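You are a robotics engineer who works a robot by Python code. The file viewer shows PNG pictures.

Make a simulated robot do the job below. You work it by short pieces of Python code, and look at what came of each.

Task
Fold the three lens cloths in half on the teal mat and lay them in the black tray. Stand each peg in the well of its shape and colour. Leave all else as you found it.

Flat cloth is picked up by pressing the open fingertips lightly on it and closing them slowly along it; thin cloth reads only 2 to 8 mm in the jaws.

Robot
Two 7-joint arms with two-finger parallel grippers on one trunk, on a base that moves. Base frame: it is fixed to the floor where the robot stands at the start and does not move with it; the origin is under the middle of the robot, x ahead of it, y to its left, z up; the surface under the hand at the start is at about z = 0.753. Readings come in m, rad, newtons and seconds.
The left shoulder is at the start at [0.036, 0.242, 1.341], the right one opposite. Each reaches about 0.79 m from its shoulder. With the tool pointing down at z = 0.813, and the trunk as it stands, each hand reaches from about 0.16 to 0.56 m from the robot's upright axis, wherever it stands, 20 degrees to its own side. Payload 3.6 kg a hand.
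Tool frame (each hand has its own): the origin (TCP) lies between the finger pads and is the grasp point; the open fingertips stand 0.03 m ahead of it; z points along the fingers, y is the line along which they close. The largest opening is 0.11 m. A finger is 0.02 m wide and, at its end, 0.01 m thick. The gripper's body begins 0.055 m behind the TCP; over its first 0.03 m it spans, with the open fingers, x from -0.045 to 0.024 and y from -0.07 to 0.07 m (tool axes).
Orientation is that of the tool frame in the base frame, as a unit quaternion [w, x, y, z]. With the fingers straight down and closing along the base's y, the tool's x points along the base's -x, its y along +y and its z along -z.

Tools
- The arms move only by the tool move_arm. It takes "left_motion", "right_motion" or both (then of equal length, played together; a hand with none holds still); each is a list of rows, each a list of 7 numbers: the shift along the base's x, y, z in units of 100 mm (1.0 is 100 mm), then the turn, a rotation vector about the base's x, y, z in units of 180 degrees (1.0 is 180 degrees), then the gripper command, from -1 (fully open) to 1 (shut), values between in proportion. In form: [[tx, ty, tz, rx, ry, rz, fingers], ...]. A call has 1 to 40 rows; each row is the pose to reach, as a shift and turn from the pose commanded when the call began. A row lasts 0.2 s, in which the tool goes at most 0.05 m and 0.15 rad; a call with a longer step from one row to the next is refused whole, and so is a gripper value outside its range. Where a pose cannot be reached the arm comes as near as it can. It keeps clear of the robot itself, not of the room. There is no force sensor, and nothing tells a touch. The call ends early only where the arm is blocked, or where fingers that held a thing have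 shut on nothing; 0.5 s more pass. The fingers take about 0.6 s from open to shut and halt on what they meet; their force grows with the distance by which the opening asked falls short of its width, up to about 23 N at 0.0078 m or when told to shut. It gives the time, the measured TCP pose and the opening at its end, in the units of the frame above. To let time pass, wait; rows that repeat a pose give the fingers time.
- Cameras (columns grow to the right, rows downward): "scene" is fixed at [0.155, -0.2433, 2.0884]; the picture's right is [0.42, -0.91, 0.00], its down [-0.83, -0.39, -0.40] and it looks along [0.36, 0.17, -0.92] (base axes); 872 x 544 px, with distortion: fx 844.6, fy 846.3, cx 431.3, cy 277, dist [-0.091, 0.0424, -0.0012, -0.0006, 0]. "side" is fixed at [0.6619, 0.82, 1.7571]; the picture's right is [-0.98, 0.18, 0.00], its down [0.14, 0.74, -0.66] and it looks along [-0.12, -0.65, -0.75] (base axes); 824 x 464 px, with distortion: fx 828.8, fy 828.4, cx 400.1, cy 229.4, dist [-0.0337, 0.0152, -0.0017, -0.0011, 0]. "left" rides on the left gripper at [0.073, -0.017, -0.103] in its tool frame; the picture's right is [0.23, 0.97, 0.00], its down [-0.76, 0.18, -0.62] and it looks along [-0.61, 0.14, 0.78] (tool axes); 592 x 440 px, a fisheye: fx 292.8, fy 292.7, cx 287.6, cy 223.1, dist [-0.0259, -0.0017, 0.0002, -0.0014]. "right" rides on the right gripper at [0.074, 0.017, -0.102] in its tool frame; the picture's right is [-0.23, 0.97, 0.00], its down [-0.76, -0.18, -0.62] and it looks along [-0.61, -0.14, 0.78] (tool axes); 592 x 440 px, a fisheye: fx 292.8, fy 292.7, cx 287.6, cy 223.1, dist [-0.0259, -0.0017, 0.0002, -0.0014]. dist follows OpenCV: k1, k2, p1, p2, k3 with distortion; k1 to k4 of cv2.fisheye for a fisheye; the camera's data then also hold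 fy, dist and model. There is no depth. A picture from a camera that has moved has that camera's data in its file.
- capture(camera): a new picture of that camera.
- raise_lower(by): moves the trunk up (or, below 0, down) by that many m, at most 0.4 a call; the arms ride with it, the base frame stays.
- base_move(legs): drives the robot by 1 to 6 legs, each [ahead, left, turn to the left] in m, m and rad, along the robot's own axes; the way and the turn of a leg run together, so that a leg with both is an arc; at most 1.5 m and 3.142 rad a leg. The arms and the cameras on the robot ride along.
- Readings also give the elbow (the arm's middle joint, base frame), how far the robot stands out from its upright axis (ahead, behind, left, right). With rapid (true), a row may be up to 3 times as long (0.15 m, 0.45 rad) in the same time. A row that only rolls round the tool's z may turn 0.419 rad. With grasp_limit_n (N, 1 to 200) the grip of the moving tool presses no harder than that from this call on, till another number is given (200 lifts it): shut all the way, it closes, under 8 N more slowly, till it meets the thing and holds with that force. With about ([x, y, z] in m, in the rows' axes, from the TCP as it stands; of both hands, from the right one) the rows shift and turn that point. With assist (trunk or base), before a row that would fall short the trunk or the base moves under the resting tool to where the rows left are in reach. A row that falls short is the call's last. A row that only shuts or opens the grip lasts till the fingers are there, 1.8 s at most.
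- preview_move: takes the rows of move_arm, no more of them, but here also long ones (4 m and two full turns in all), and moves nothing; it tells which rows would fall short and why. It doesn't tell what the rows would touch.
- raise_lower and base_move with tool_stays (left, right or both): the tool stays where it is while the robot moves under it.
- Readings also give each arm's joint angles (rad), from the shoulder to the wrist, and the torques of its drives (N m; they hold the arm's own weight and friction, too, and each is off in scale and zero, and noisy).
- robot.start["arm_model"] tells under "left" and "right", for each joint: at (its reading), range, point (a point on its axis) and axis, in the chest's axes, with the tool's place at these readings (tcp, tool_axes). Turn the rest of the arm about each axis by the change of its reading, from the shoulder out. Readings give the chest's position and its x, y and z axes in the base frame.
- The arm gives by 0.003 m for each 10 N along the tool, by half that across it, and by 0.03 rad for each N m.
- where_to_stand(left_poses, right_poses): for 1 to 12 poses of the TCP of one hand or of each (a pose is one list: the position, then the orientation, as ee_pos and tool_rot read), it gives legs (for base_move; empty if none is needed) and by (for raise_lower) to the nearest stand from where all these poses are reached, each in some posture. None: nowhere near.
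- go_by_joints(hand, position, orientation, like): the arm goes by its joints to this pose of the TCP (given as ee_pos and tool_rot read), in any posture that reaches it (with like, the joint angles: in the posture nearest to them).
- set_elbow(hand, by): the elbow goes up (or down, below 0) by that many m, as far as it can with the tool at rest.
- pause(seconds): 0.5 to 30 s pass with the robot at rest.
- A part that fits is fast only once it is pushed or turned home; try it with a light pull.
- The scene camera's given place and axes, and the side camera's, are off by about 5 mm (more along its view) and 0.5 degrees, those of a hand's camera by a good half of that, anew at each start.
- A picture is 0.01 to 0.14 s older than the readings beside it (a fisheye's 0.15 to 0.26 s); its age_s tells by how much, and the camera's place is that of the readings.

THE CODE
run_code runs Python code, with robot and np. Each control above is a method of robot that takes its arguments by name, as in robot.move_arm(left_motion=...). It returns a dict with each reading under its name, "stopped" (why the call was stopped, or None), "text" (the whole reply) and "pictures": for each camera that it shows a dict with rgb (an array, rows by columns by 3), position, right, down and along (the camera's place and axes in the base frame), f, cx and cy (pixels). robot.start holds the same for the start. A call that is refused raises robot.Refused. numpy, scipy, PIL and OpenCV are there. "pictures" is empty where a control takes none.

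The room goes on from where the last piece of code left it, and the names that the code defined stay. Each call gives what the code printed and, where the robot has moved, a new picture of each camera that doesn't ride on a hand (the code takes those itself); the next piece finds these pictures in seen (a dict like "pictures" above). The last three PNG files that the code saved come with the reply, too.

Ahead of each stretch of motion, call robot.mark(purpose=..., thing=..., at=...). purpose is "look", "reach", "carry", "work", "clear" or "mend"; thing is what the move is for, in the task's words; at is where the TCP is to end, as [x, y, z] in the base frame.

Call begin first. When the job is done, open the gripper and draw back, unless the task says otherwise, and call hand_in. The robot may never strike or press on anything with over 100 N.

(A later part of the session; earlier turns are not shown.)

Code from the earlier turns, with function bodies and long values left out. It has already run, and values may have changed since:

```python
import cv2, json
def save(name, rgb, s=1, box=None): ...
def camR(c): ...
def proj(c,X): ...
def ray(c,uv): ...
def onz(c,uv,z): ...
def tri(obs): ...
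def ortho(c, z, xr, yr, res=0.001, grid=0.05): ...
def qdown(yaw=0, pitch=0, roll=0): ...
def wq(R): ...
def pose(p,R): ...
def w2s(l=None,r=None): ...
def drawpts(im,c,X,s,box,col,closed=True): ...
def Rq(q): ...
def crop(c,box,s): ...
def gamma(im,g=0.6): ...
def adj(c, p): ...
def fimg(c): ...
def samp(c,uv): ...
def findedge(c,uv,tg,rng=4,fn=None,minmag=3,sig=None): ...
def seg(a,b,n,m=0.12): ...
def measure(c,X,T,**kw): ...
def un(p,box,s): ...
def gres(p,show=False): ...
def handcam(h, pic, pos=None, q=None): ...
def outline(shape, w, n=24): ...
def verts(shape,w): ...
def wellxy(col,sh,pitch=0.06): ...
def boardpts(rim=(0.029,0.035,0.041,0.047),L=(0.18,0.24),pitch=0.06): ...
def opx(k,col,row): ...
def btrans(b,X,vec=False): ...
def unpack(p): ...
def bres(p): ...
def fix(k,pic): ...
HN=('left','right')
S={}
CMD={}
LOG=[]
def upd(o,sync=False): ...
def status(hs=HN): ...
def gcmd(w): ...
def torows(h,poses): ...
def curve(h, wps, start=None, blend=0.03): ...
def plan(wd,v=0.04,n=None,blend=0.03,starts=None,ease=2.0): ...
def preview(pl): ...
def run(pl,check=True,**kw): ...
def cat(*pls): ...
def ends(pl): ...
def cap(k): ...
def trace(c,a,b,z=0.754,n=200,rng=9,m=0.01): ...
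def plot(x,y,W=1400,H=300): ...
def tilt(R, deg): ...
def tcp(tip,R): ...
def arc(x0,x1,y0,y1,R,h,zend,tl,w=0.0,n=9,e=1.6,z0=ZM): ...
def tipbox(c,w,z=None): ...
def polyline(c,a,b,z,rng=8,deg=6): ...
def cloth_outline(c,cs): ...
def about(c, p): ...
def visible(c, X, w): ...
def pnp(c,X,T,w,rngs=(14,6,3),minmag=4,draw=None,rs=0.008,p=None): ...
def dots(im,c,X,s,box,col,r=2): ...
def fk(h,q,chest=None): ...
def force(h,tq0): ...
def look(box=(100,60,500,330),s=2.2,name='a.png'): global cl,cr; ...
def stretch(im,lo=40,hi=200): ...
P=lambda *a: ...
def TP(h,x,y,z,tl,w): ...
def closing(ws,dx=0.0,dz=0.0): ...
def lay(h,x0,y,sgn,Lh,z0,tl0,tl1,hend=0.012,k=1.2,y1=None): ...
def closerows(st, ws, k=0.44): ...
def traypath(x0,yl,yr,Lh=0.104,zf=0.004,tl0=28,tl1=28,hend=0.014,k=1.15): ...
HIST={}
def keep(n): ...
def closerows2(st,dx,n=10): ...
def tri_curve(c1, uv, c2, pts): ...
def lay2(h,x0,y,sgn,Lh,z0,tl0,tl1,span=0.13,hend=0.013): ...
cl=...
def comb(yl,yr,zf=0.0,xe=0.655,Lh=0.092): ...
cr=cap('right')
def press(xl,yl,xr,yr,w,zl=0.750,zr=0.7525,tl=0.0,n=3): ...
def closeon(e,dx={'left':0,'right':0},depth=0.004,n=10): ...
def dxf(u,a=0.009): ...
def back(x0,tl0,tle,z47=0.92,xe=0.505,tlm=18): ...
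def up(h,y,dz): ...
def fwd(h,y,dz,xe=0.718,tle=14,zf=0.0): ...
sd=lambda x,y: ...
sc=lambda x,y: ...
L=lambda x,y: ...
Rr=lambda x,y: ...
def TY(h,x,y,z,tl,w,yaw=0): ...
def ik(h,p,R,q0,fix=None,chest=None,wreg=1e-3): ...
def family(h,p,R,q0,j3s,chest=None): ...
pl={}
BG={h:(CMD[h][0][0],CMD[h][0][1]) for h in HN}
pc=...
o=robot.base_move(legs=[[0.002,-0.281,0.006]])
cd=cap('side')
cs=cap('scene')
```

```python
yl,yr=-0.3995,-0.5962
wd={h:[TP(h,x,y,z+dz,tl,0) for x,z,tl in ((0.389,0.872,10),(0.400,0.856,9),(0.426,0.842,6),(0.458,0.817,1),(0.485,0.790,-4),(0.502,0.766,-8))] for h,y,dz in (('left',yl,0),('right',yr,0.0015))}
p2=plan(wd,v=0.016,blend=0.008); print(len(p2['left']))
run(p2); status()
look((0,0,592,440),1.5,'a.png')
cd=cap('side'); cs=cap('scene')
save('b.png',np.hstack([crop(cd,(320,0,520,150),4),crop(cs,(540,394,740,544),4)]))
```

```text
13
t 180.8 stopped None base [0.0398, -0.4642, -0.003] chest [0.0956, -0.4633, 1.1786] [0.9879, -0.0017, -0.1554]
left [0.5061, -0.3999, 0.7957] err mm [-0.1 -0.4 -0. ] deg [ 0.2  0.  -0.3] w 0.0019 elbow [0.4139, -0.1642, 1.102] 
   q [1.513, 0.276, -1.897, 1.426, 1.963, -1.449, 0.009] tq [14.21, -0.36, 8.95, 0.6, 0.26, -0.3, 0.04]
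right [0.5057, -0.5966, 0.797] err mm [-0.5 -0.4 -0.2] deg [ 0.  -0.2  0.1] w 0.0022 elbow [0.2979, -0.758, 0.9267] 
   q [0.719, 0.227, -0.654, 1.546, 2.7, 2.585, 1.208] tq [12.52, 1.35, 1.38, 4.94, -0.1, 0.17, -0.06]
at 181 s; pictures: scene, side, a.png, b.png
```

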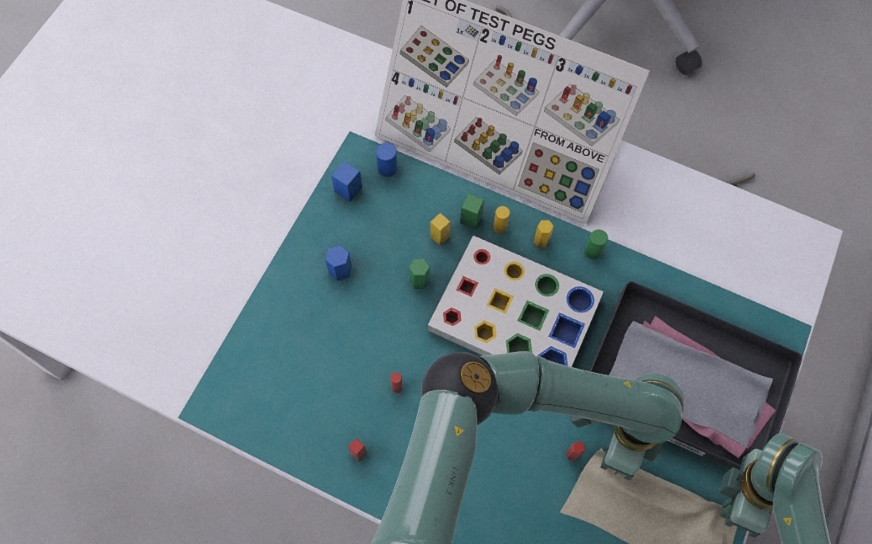

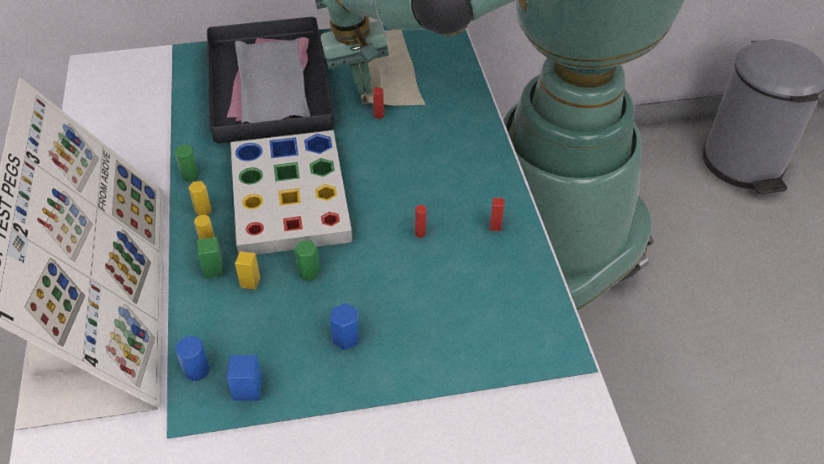

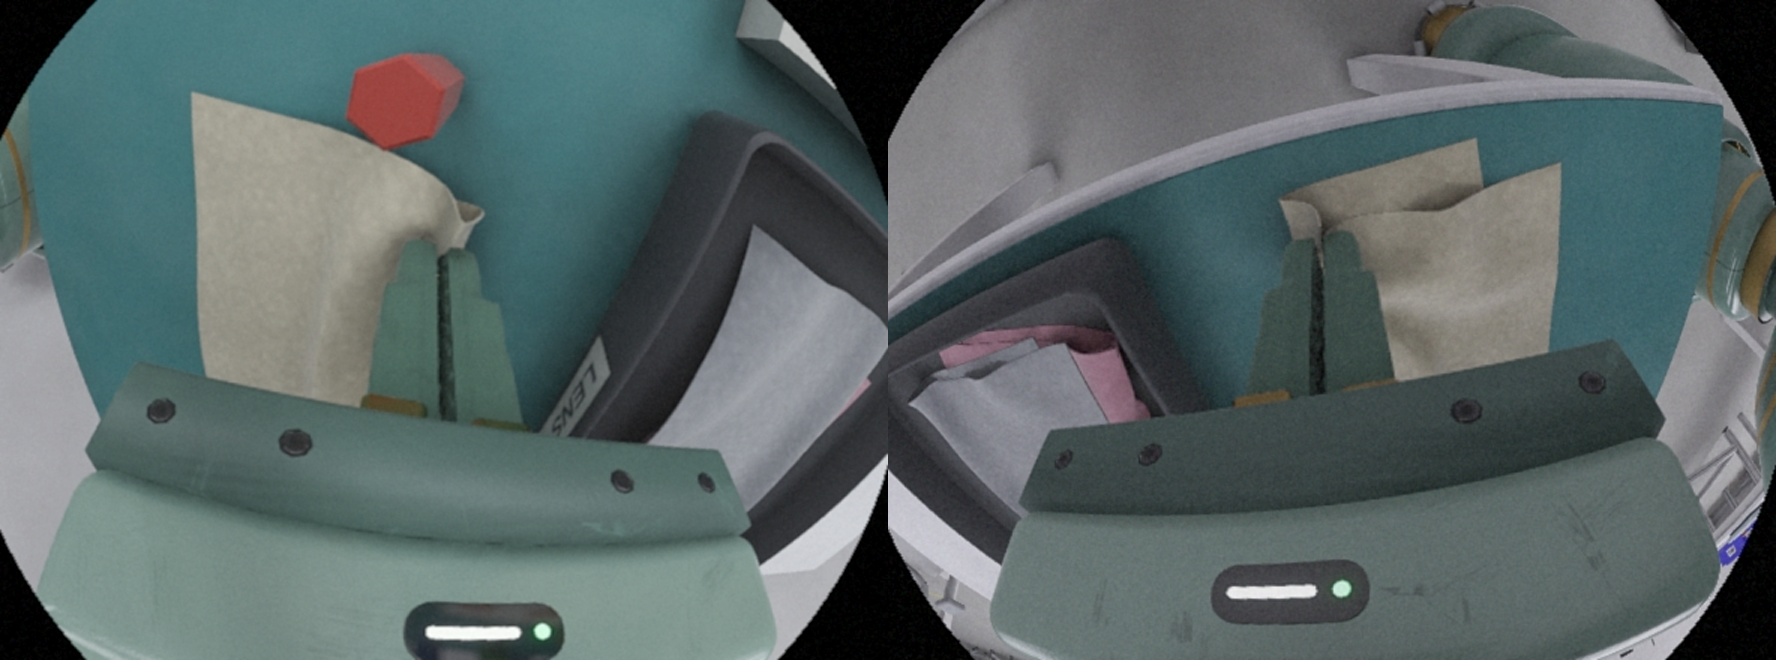

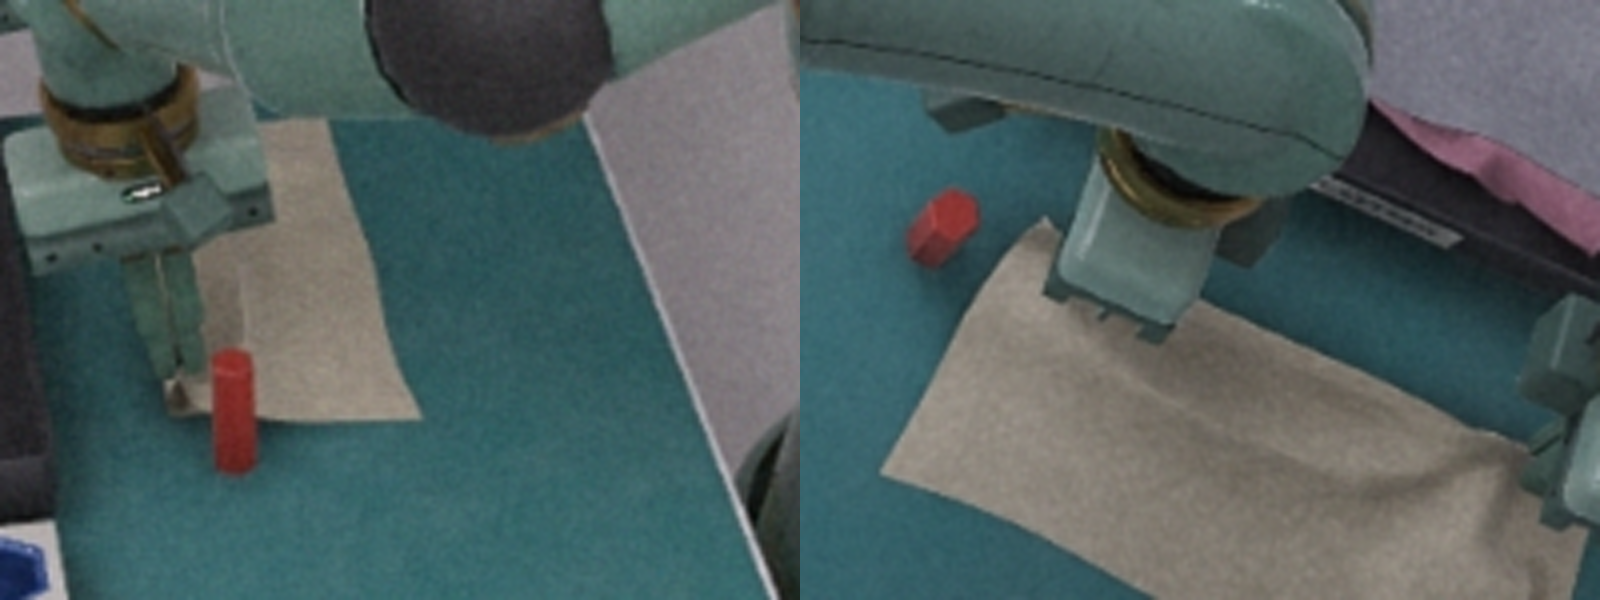

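```python
keep('beige_lay')
print('top L',onz(cl,L(192,92),0.755),'top R',onz(cr,Rr(1561,163),0.755),'bot R',onz(cr,Rr(1477,139),0.754))
def avg(k,n=4):
    ims=[cap(k) for _ in range(n)]; a=dict(ims[0]); a['rgb']=np.mean([i['rgb'] for i in ims],0).astype(np.uint8); return a
cs=avg('scene'); cd=avg('side'); cl=avg('left'); cr=avg('right')
def hp(im,s=25,g=4):
    y=im.astype(np.float32).mean(2); b=cv2.GaussianBlur(y,(0,0),s); y=cv2.GaussianBlur(y,(0,0),2)
    return np.repeat(np.clip(128+g*(y-b),0,255).astype(np.uint8)[...,None],3,2)
o1=ortho(cs,0.757,(0.36,0.56),(-0.64,-0.33),0.0004,0); o2=ortho(cs,0.757,(0.36,0.56),(-0.64,-0.33),0.0004,0.02)
save('a.png',np.hstack([stretch(o2),hp(o1)]))
save('b.png',np.hstack([stretch(crop(cl,(110,50,340,280),3.8)),stretch(crop(cr,(240,70,470,300),3.8))]))
save('c.png',stretch(crop(cd,(350,60,440,120),12)))
```

```text
top L [ 0.39825446 -0.35461181  0.755     ] top R [ 0.39707313 -0.60975647  0.755     ] bot R [ 0.43533845 -0.62432787  0.754     ]
at 181 s; pictures: a.png, b.png, c.png
```

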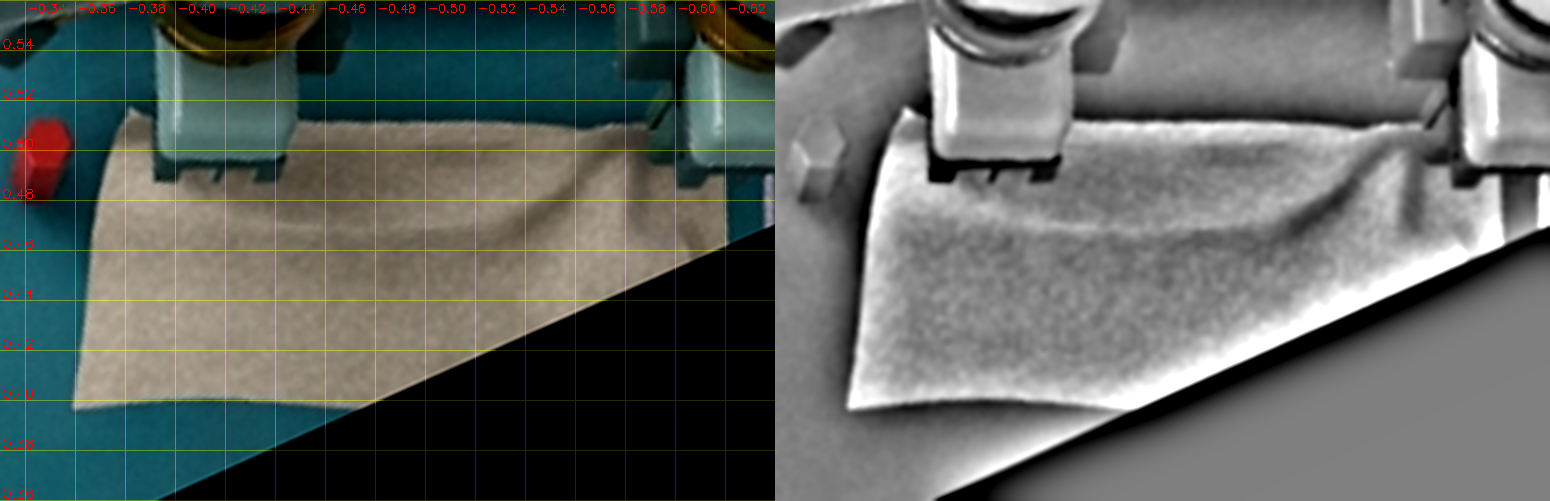

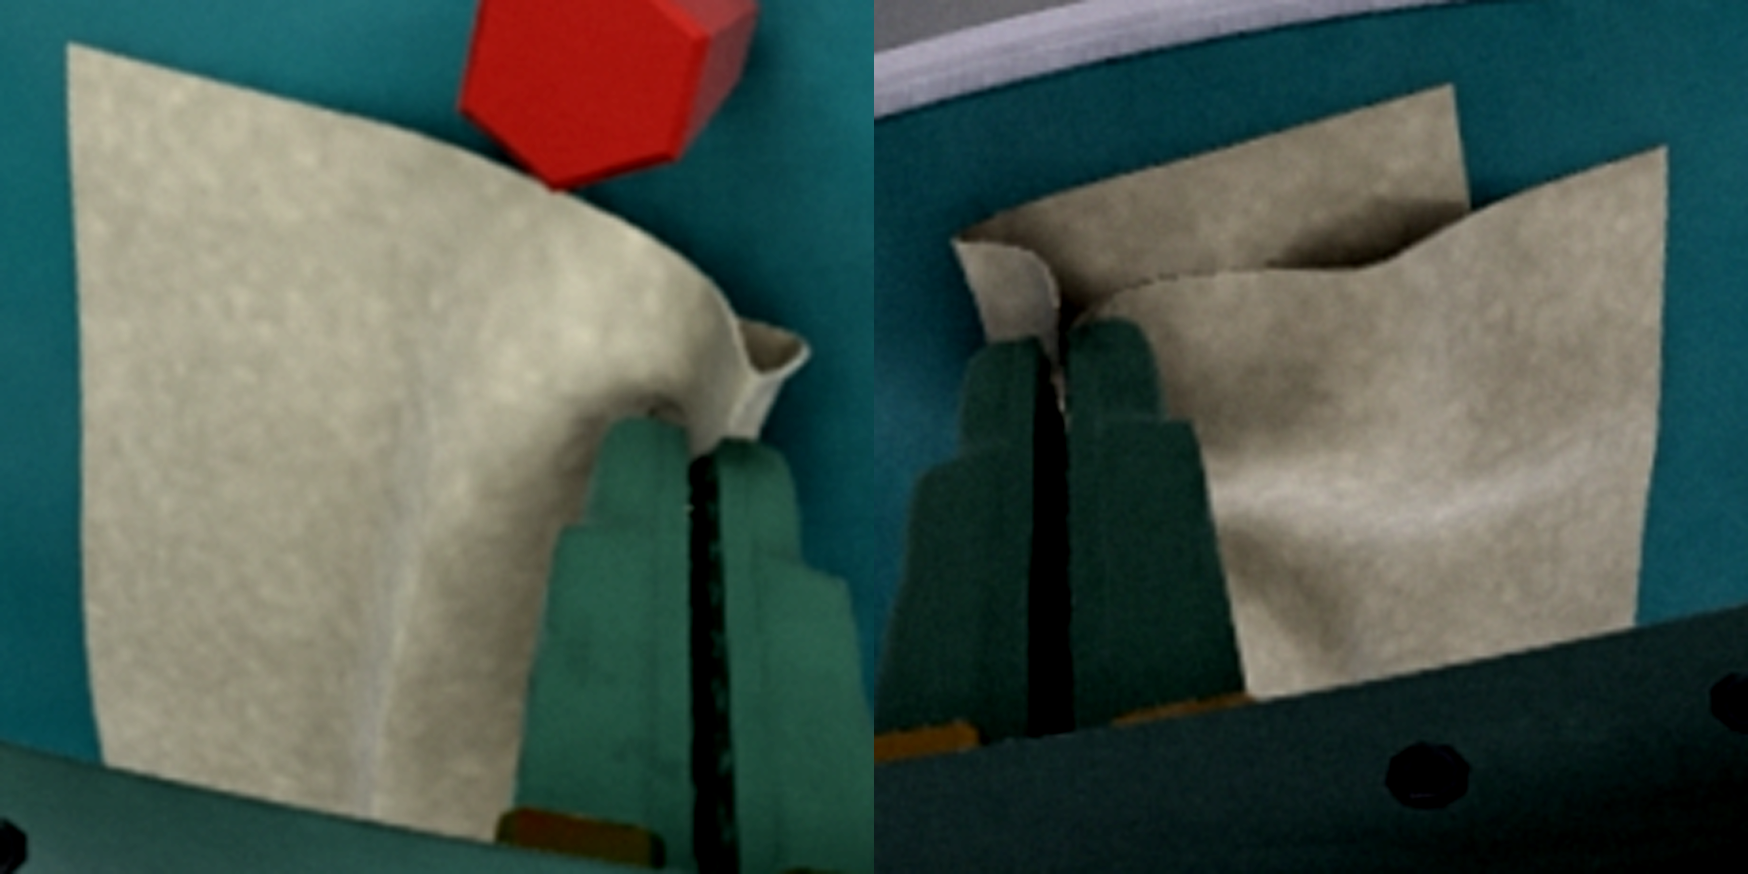

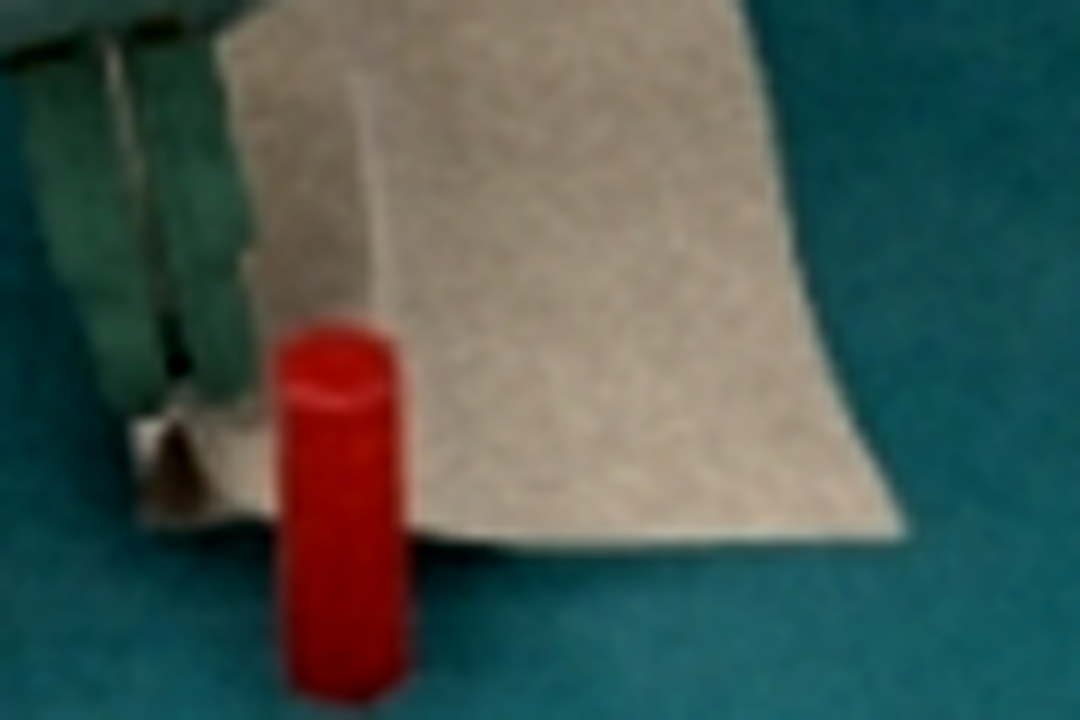

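```python
robot.mark(purpose='clear',thing='beige lens cloth',at=[0.515,-0.40,0.82])
wd={h:[TP(h,0.514,y,0.766+dz,-6,0.020),TP(h,0.528,y,0.767+dz,-3,0.038),TP(h,0.526,y,0.778+dz,-2,0.038),TP(h,0.517,y,0.790+dz,-1,0.038)] for h,y,dz in (('left',yl,0),('right',yr,0.0015))}
pl=plan(wd,n=8,blend=0.004); o=run(pl); status()
cs=avg('scene'); cd=avg('side'); cl=avg('left'); cr=avg('right'); keep('beige_rel')
o1=ortho(cs,0.757,(0.36,0.56),(-0.64,-0.33),0.0004,0); o2=ortho(cs,0.757,(0.36,0.56),(-0.64,-0.33),0.0004,0.02)
save('a.png',np.hstack([stretch(o2),hp(o1)]))
save('b.png',np.hstack([stretch(crop(cl,(90,40,340,290),3.5)),stretch(crop(cr,(240,50,490,300),3.5))]))
save('c.png',stretch(crop(cd,(330,20,440,120),8)))
```

```text
t 182.8 stopped None base [0.0398, -0.4642, -0.003] chest [0.0958, -0.4633, 1.1786] [0.9878, -0.0017, -0.1555]
left [0.5181, -0.3997, 0.8202] err mm [ 0.6 -0.2  0.2] deg [ 0.2 -0.  -0.2] w 0.0381 elbow [0.416, -0.154, 1.1198] 
   q [1.576, 0.307, -1.901, 1.531, 1.855, -1.424, 0.105] tq [14.18, -1.54, 9.92, 0.68, 0.3, -0.09, 0.06]
right [0.5176, -0.5968, 0.8209] err mm [ 0.1 -0.6 -0.6] deg [ 0.2  0.3 -0. ] w 0.0381 elbow [0.2959, -0.757, 0.925] 
   q [0.705, 0.22, -0.611, 1.642, 2.597, 2.608, 1.173] tq [13.17, 0.61, 0.86, 5.72, 0.05, 0.32, -0.12]
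at 183 s; pictures: scene, side, a.png, b.png, c.png
```

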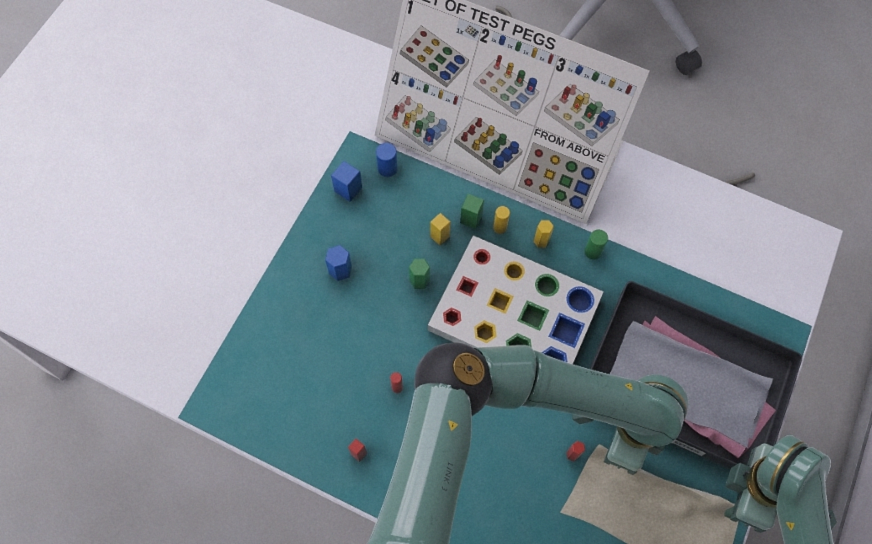

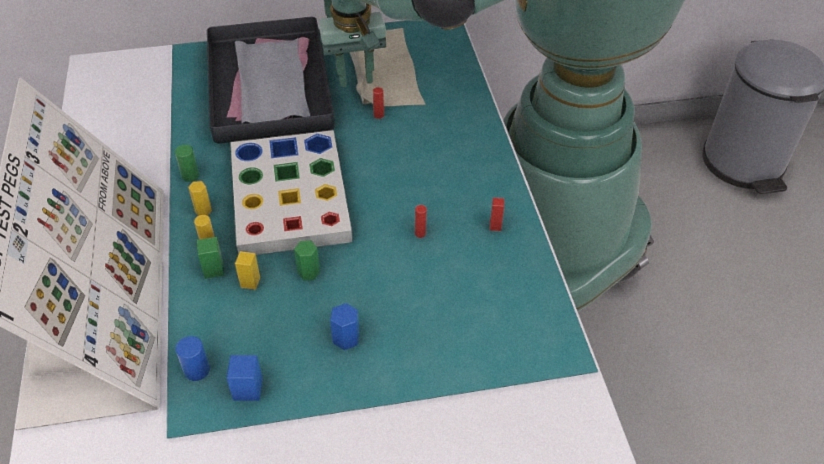

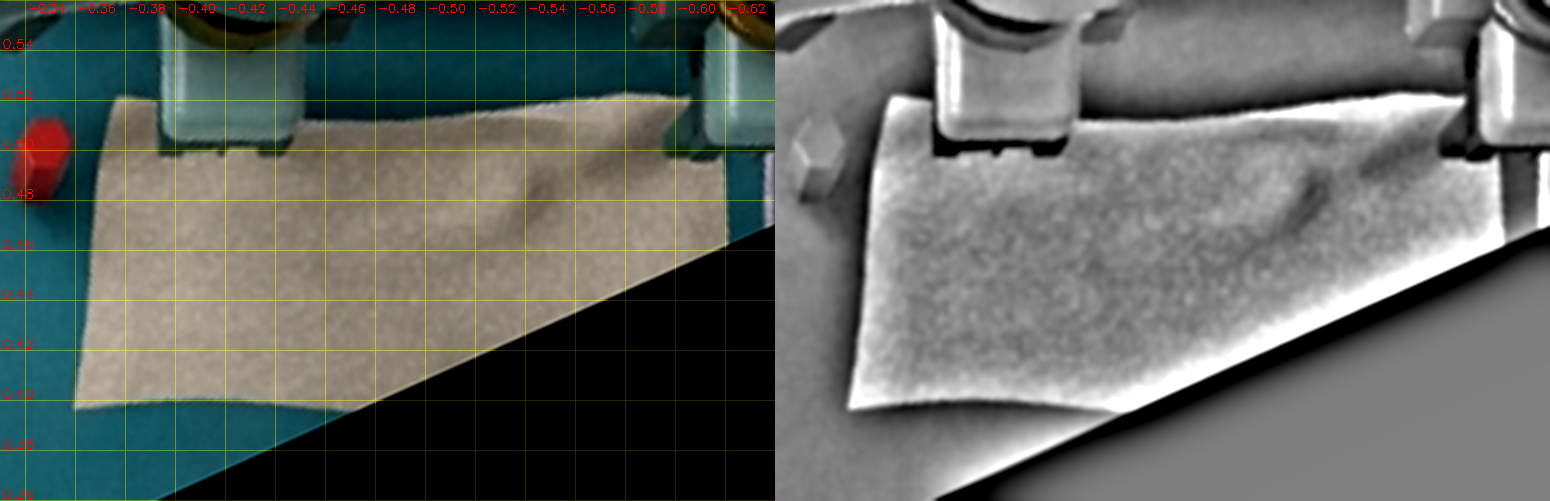

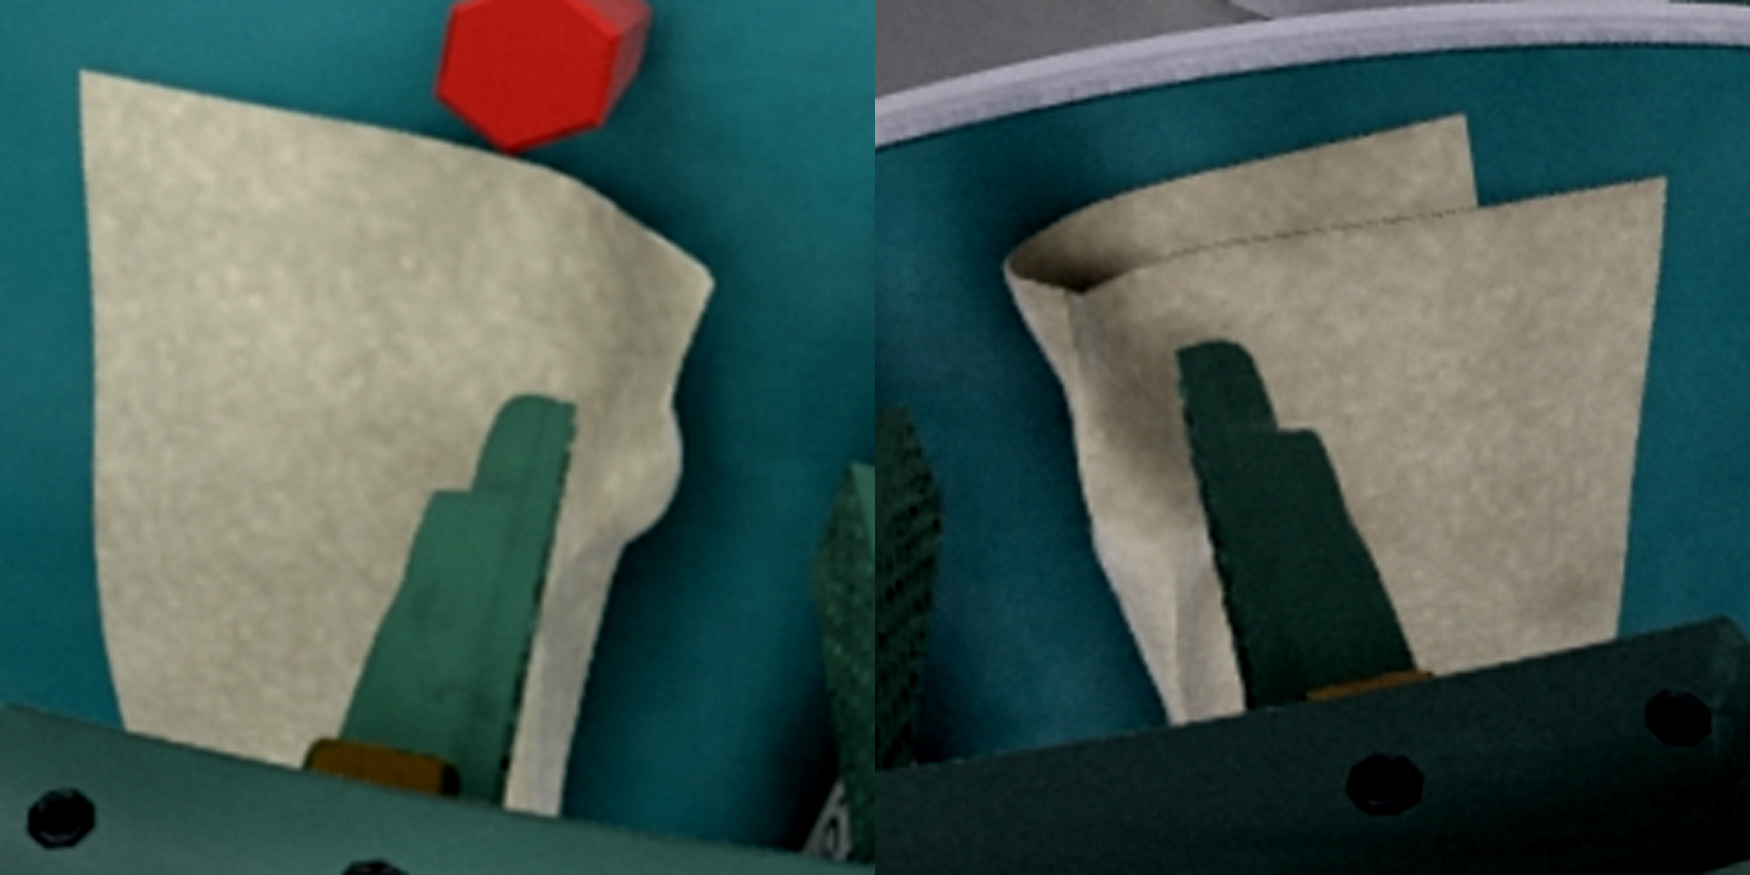

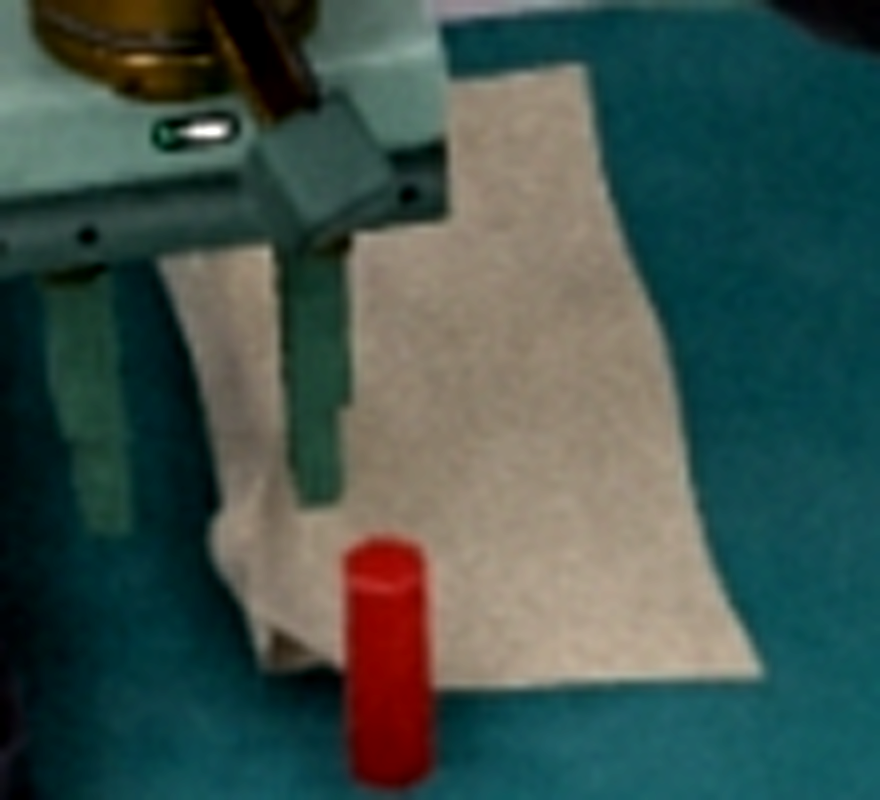

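```python
H=HIST['beige_hang']
tipL=np.array([0.3805+0.0052,-0.1128,0.917-0.0295])
for n,a,b in (('near',(385,87),(547,488)),('far',(419,131),(479,459))):
    X,r=tri([(H['left'],L(*a)),(H['side'],np.array([340+b[0]/4,80+b[1]/4]))]); print(n,X.round(4),r,np.linalg.norm(X-tipL))
l=lambda x,y:np.array([90+x/3.5,40+y/3.5]); r_=lambda x,y:np.array([240+(x-875)/3.5,50+y/3.5]); d_=lambda x,y:np.array([330+x/8,20+y/8])
print('L crease top',tri([(cl,l(715,285)),(cd,d_(250,597))]))
print('L bump',tri([(cl,l(682,465)),(cd,d_(210,540))]))
for z in (0.757,0.767):
    print(z,'L',[onz(cl,l(*p),z).round(4) for p in ((715,285),(672,400),(682,465),(622,545),(590,700),(562,810),(80,70))])
    print(z,'R',[onz(cr,r_(*p),z).round(4) for p in ((1003,266),(1065,385),(1080,470),(1097,555),(1168,720),(1667,177),(1466,114))])
```

```text
near [ 0.3705 -0.0696  0.7807] [array([1.5, 1.1]), array([0.9, 0.3])] 0.11621580400538879
far [ 0.3935 -0.0911  0.7795] [array([1.6, 1.6]), array([1. , 0.5])] 0.11039923780229373
L crease top (array([ 0.51451773, -0.37017492,  0.78471737]), [array([2. , 1.1]), array([0.6, 0.1])])
L bump (array([ 0.51824761, -0.40471174,  0.7742429 ]), [array([3., 2.]), array([1. , 0.3])])
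0.757 L [array([ 0.5156, -0.3788,  0.757 ]), array([ 0.5135, -0.401 ,  0.757 ]), array([ 0.518 , -0.4131,  0.757 ]), array([ 0.5108, -0.4323,  0.757 ]), array([ 0.5114, -0.4721,  0.757 ]), array([ 0.5106, -0.5082,  0.757 ]), array([ 0.3989, -0.3555,  0.757 ])]
0.757 R [array([ 0.5205, -0.6128,  0.757 ]), array([ 0.5152, -0.5879,  0.757 ]), array([ 0.5163, -0.5698,  0.757 ]), array([ 0.5171, -0.5496,  0.757 ]), array([ 0.5101, -0.5   ,  0.757 ]), array([ 0.3938, -0.6109,  0.757 ]), array([ 0.4365, -0.626 ,  0.757 ])]
0.767 L [array([ 0.5149, -0.3756,  0.767 ]), array([ 0.5128, -0.3964,  0.767 ]), array([ 0.517 , -0.4077,  0.767 ]), array([ 0.5103, -0.4258,  0.767 ]), array([ 0.5109, -0.4631,  0.767 ]), array([ 0.5101, -0.4969,  0.767 ]), array([ 0.4054, -0.3537,  0.767 ])]
0.767 R [array([ 0.5195, -0.6161,  0.767 ]), array([ 0.5146, -0.5928,  0.767 ]), array([ 0.5156, -0.5757,  0.767 ]), array([ 0.5163, -0.5567,  0.767 ]), array([ 0.5097, -0.5101,  0.767 ]), array([ 0.4004, -0.6144,  0.767 ]), array([ 0.4405, -0.6286,  0.767 ])]
at 183 s; pictures: none, as the robot has not moved
```

```python
robot.mark(purpose='reach',thing='beige lens cloth',at=[0.535,-0.40,0.783])
G={'left':(0.517,-0.400,0.046,0.534,0.7505),'right':(0.5155,-0.590,0.055,0.539,0.752)}
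pl=plan({h:[TP(h,g[0],g[1],0.787,-0.7,g[2]),TP(h,g[0],g[1],0.768,-0.7,g[2])] for h,g in G.items()},n=3,blend=0.002)
pl2=plan({h:[TP(h,g[0],g[1],g[4],-0.7,g[2])] for h,g in G.items()},n=3,starts=ends(pl))
run(cat(pl,pl2))
e={h:S[h+'_ee_pos'][2]-CMD[h][0][2] for h in HN}; print(e,[S[h+'_gripper_width'] for h in HN])
assert all(0.0015<v<0.0075 for v in e.values())
closeon(e,dx={h:g[3]-g[0] for h,g in G.items()},depth=0.0035,n=10)
status()
cs=avg('scene',2); cd=avg('side',2); cl=avg('left',2); cr=avg('right',2)
o1=ortho(cs,0.757,(0.36,0.56),(-0.64,-0.33),0.0004,0); o2=ortho(cs,0.757,(0.36,0.56),(-0.64,-0.33),0.0004,0.02)
save('a.png',np.hstack([stretch(o2),hp(o1)]))
save('b.png',np.hstack([stretch(crop(cl,(90,40,340,290),3.5)),stretch(crop(cr,(240,50,490,300),3.5))]))
```

```text
{'left': np.float64(0.002902238910186483), 'right': np.float64(0.003702238910186395)} [0.0462, 0.0546]
widths [0.0022, 0.0062] [[0.5319, -0.4011, 0.7841], [0.5369, -0.5897, 0.7881]]
t 186.8 stopped None base [0.0398, -0.4642, -0.003] chest [0.094, -0.4634, 1.1787] [0.9881, -0.0017, -0.1539]
left [0.5319, -0.4011, 0.7841] err mm [-2.5 -1.1  1.9] deg [ 0.4  0.2 -0. ] w 0.0022 elbow [0.4131, -0.1691, 1.094] 
   q [1.489, 0.258, -1.892, 1.381, 1.808, -1.384, 0.014] tq [14.79, -0.2, 7.57, 0.21, -0.53, -0.12, 0.09]
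right [0.5369, -0.5897, 0.7881] err mm [-2.5  0.3  3.6] deg [ 0.1  0.5 -0.2] w 0.0062 elbow [0.2903, -0.7181, 0.9159] 
   q [0.668, 0.086, -0.494, 1.468, 2.532, 2.44, 1.141] tq [11.28, -0.5, -0.74, 4.3, -0.44, -0.82, 0.0]
at 187 s; pictures: scene, side, a.png, b.png
```

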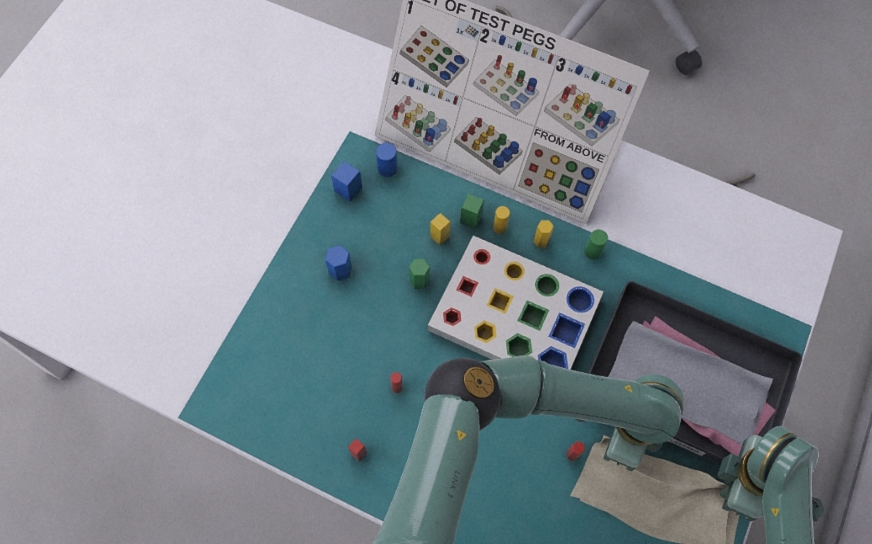

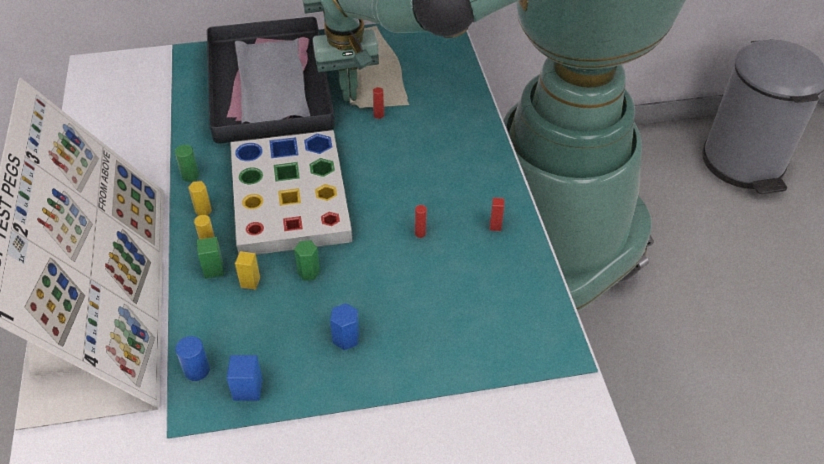

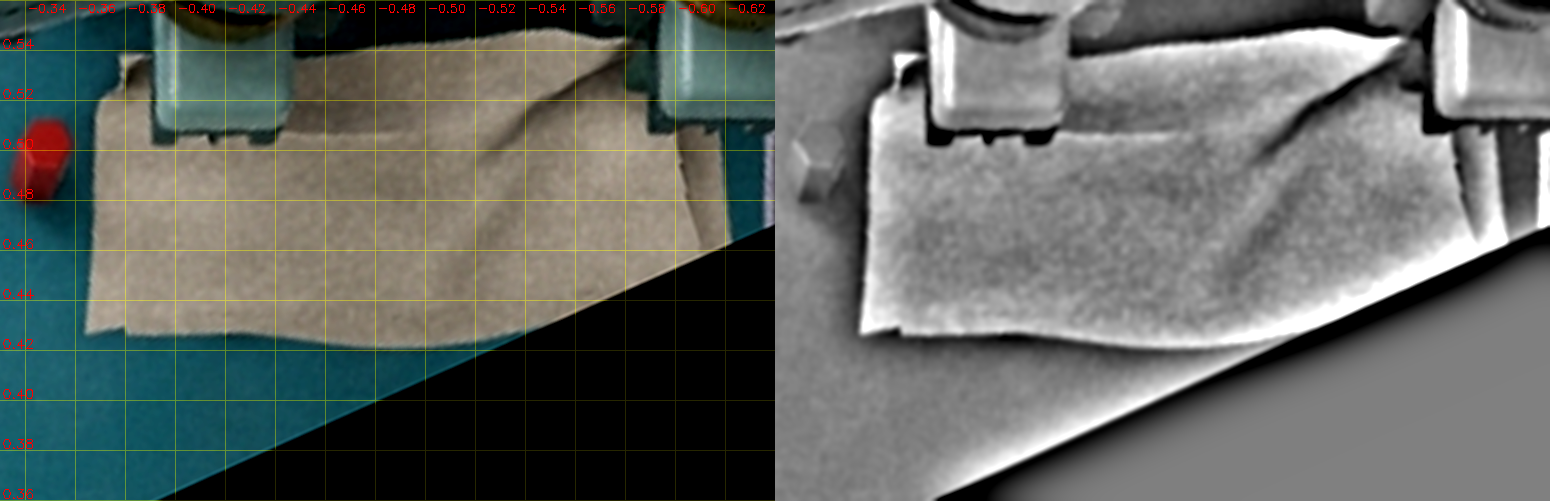

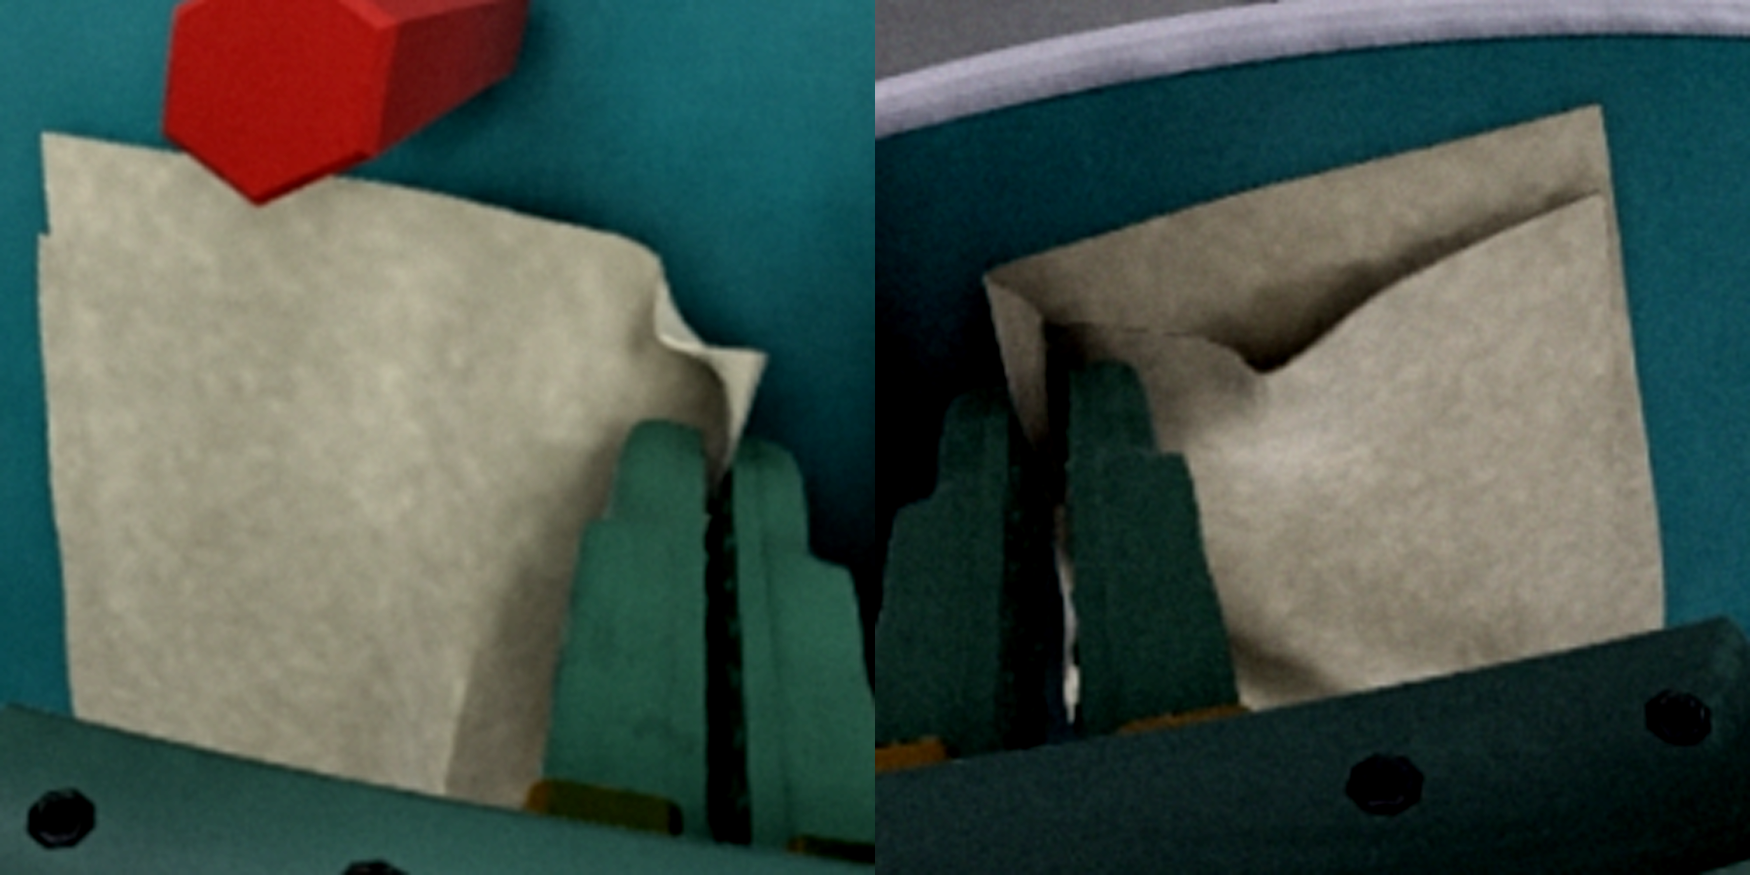

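```python
robot.mark(purpose='carry',thing='beige lens cloth',at=[0.705,-0.382,0.812])
YS=(('left',-0.400,0,0.534),('right',-0.590,0.0015,0.539))
p1=plan({h:[TP(h,x,y-0.008,0.785+dz,2,0),TP(h,0.54,y-0.010,0.835+dz,6,0),TP(h,0.546,y-0.006,0.872+dz,9,0)] for h,y,dz,x in YS},v=0.022,blend=0.015)
run(p1); status(); look((0,0,592,440),1.5,'a.png')
cd=cap('side'); cs=cap('scene')
save('b.png',np.hstack([crop(cd,(270,0,470,150),4),crop(cs,(560,380,760,530),4)]))
```

```text
t 189.1 stopped None base [0.0398, -0.4642, -0.003] chest [0.096, -0.4634, 1.1783] [0.9878, -0.0017, -0.1558]
left [0.5411, -0.4068, 0.9015] err mm [-0.2 -0.8 -0.1] deg [0.2 0.4 0. ] w 0.0022 elbow [0.419, -0.1459, 1.1739] 
   q [1.751, 0.335, -1.874, 1.672, 1.836, -1.477, 0.241] tq [14.6, -0.69, 10.07, 0.24, -0.02, 0.02, 0.1]
right [0.5414, -0.5965, 0.9034] err mm [ 0.1 -0.5  0.3] deg [ 0.1  0.2 -0.2] w 0.0022 elbow [0.3257, -0.7711, 0.9541] 
   q [0.841, 0.267, -0.639, 1.796, 2.505, 2.77, 1.127] tq [13.73, 0.63, 1.58, 4.39, -0.08, 0.21, -0.09]
at 191 s; pictures: scene, side, a.png, b.png
```

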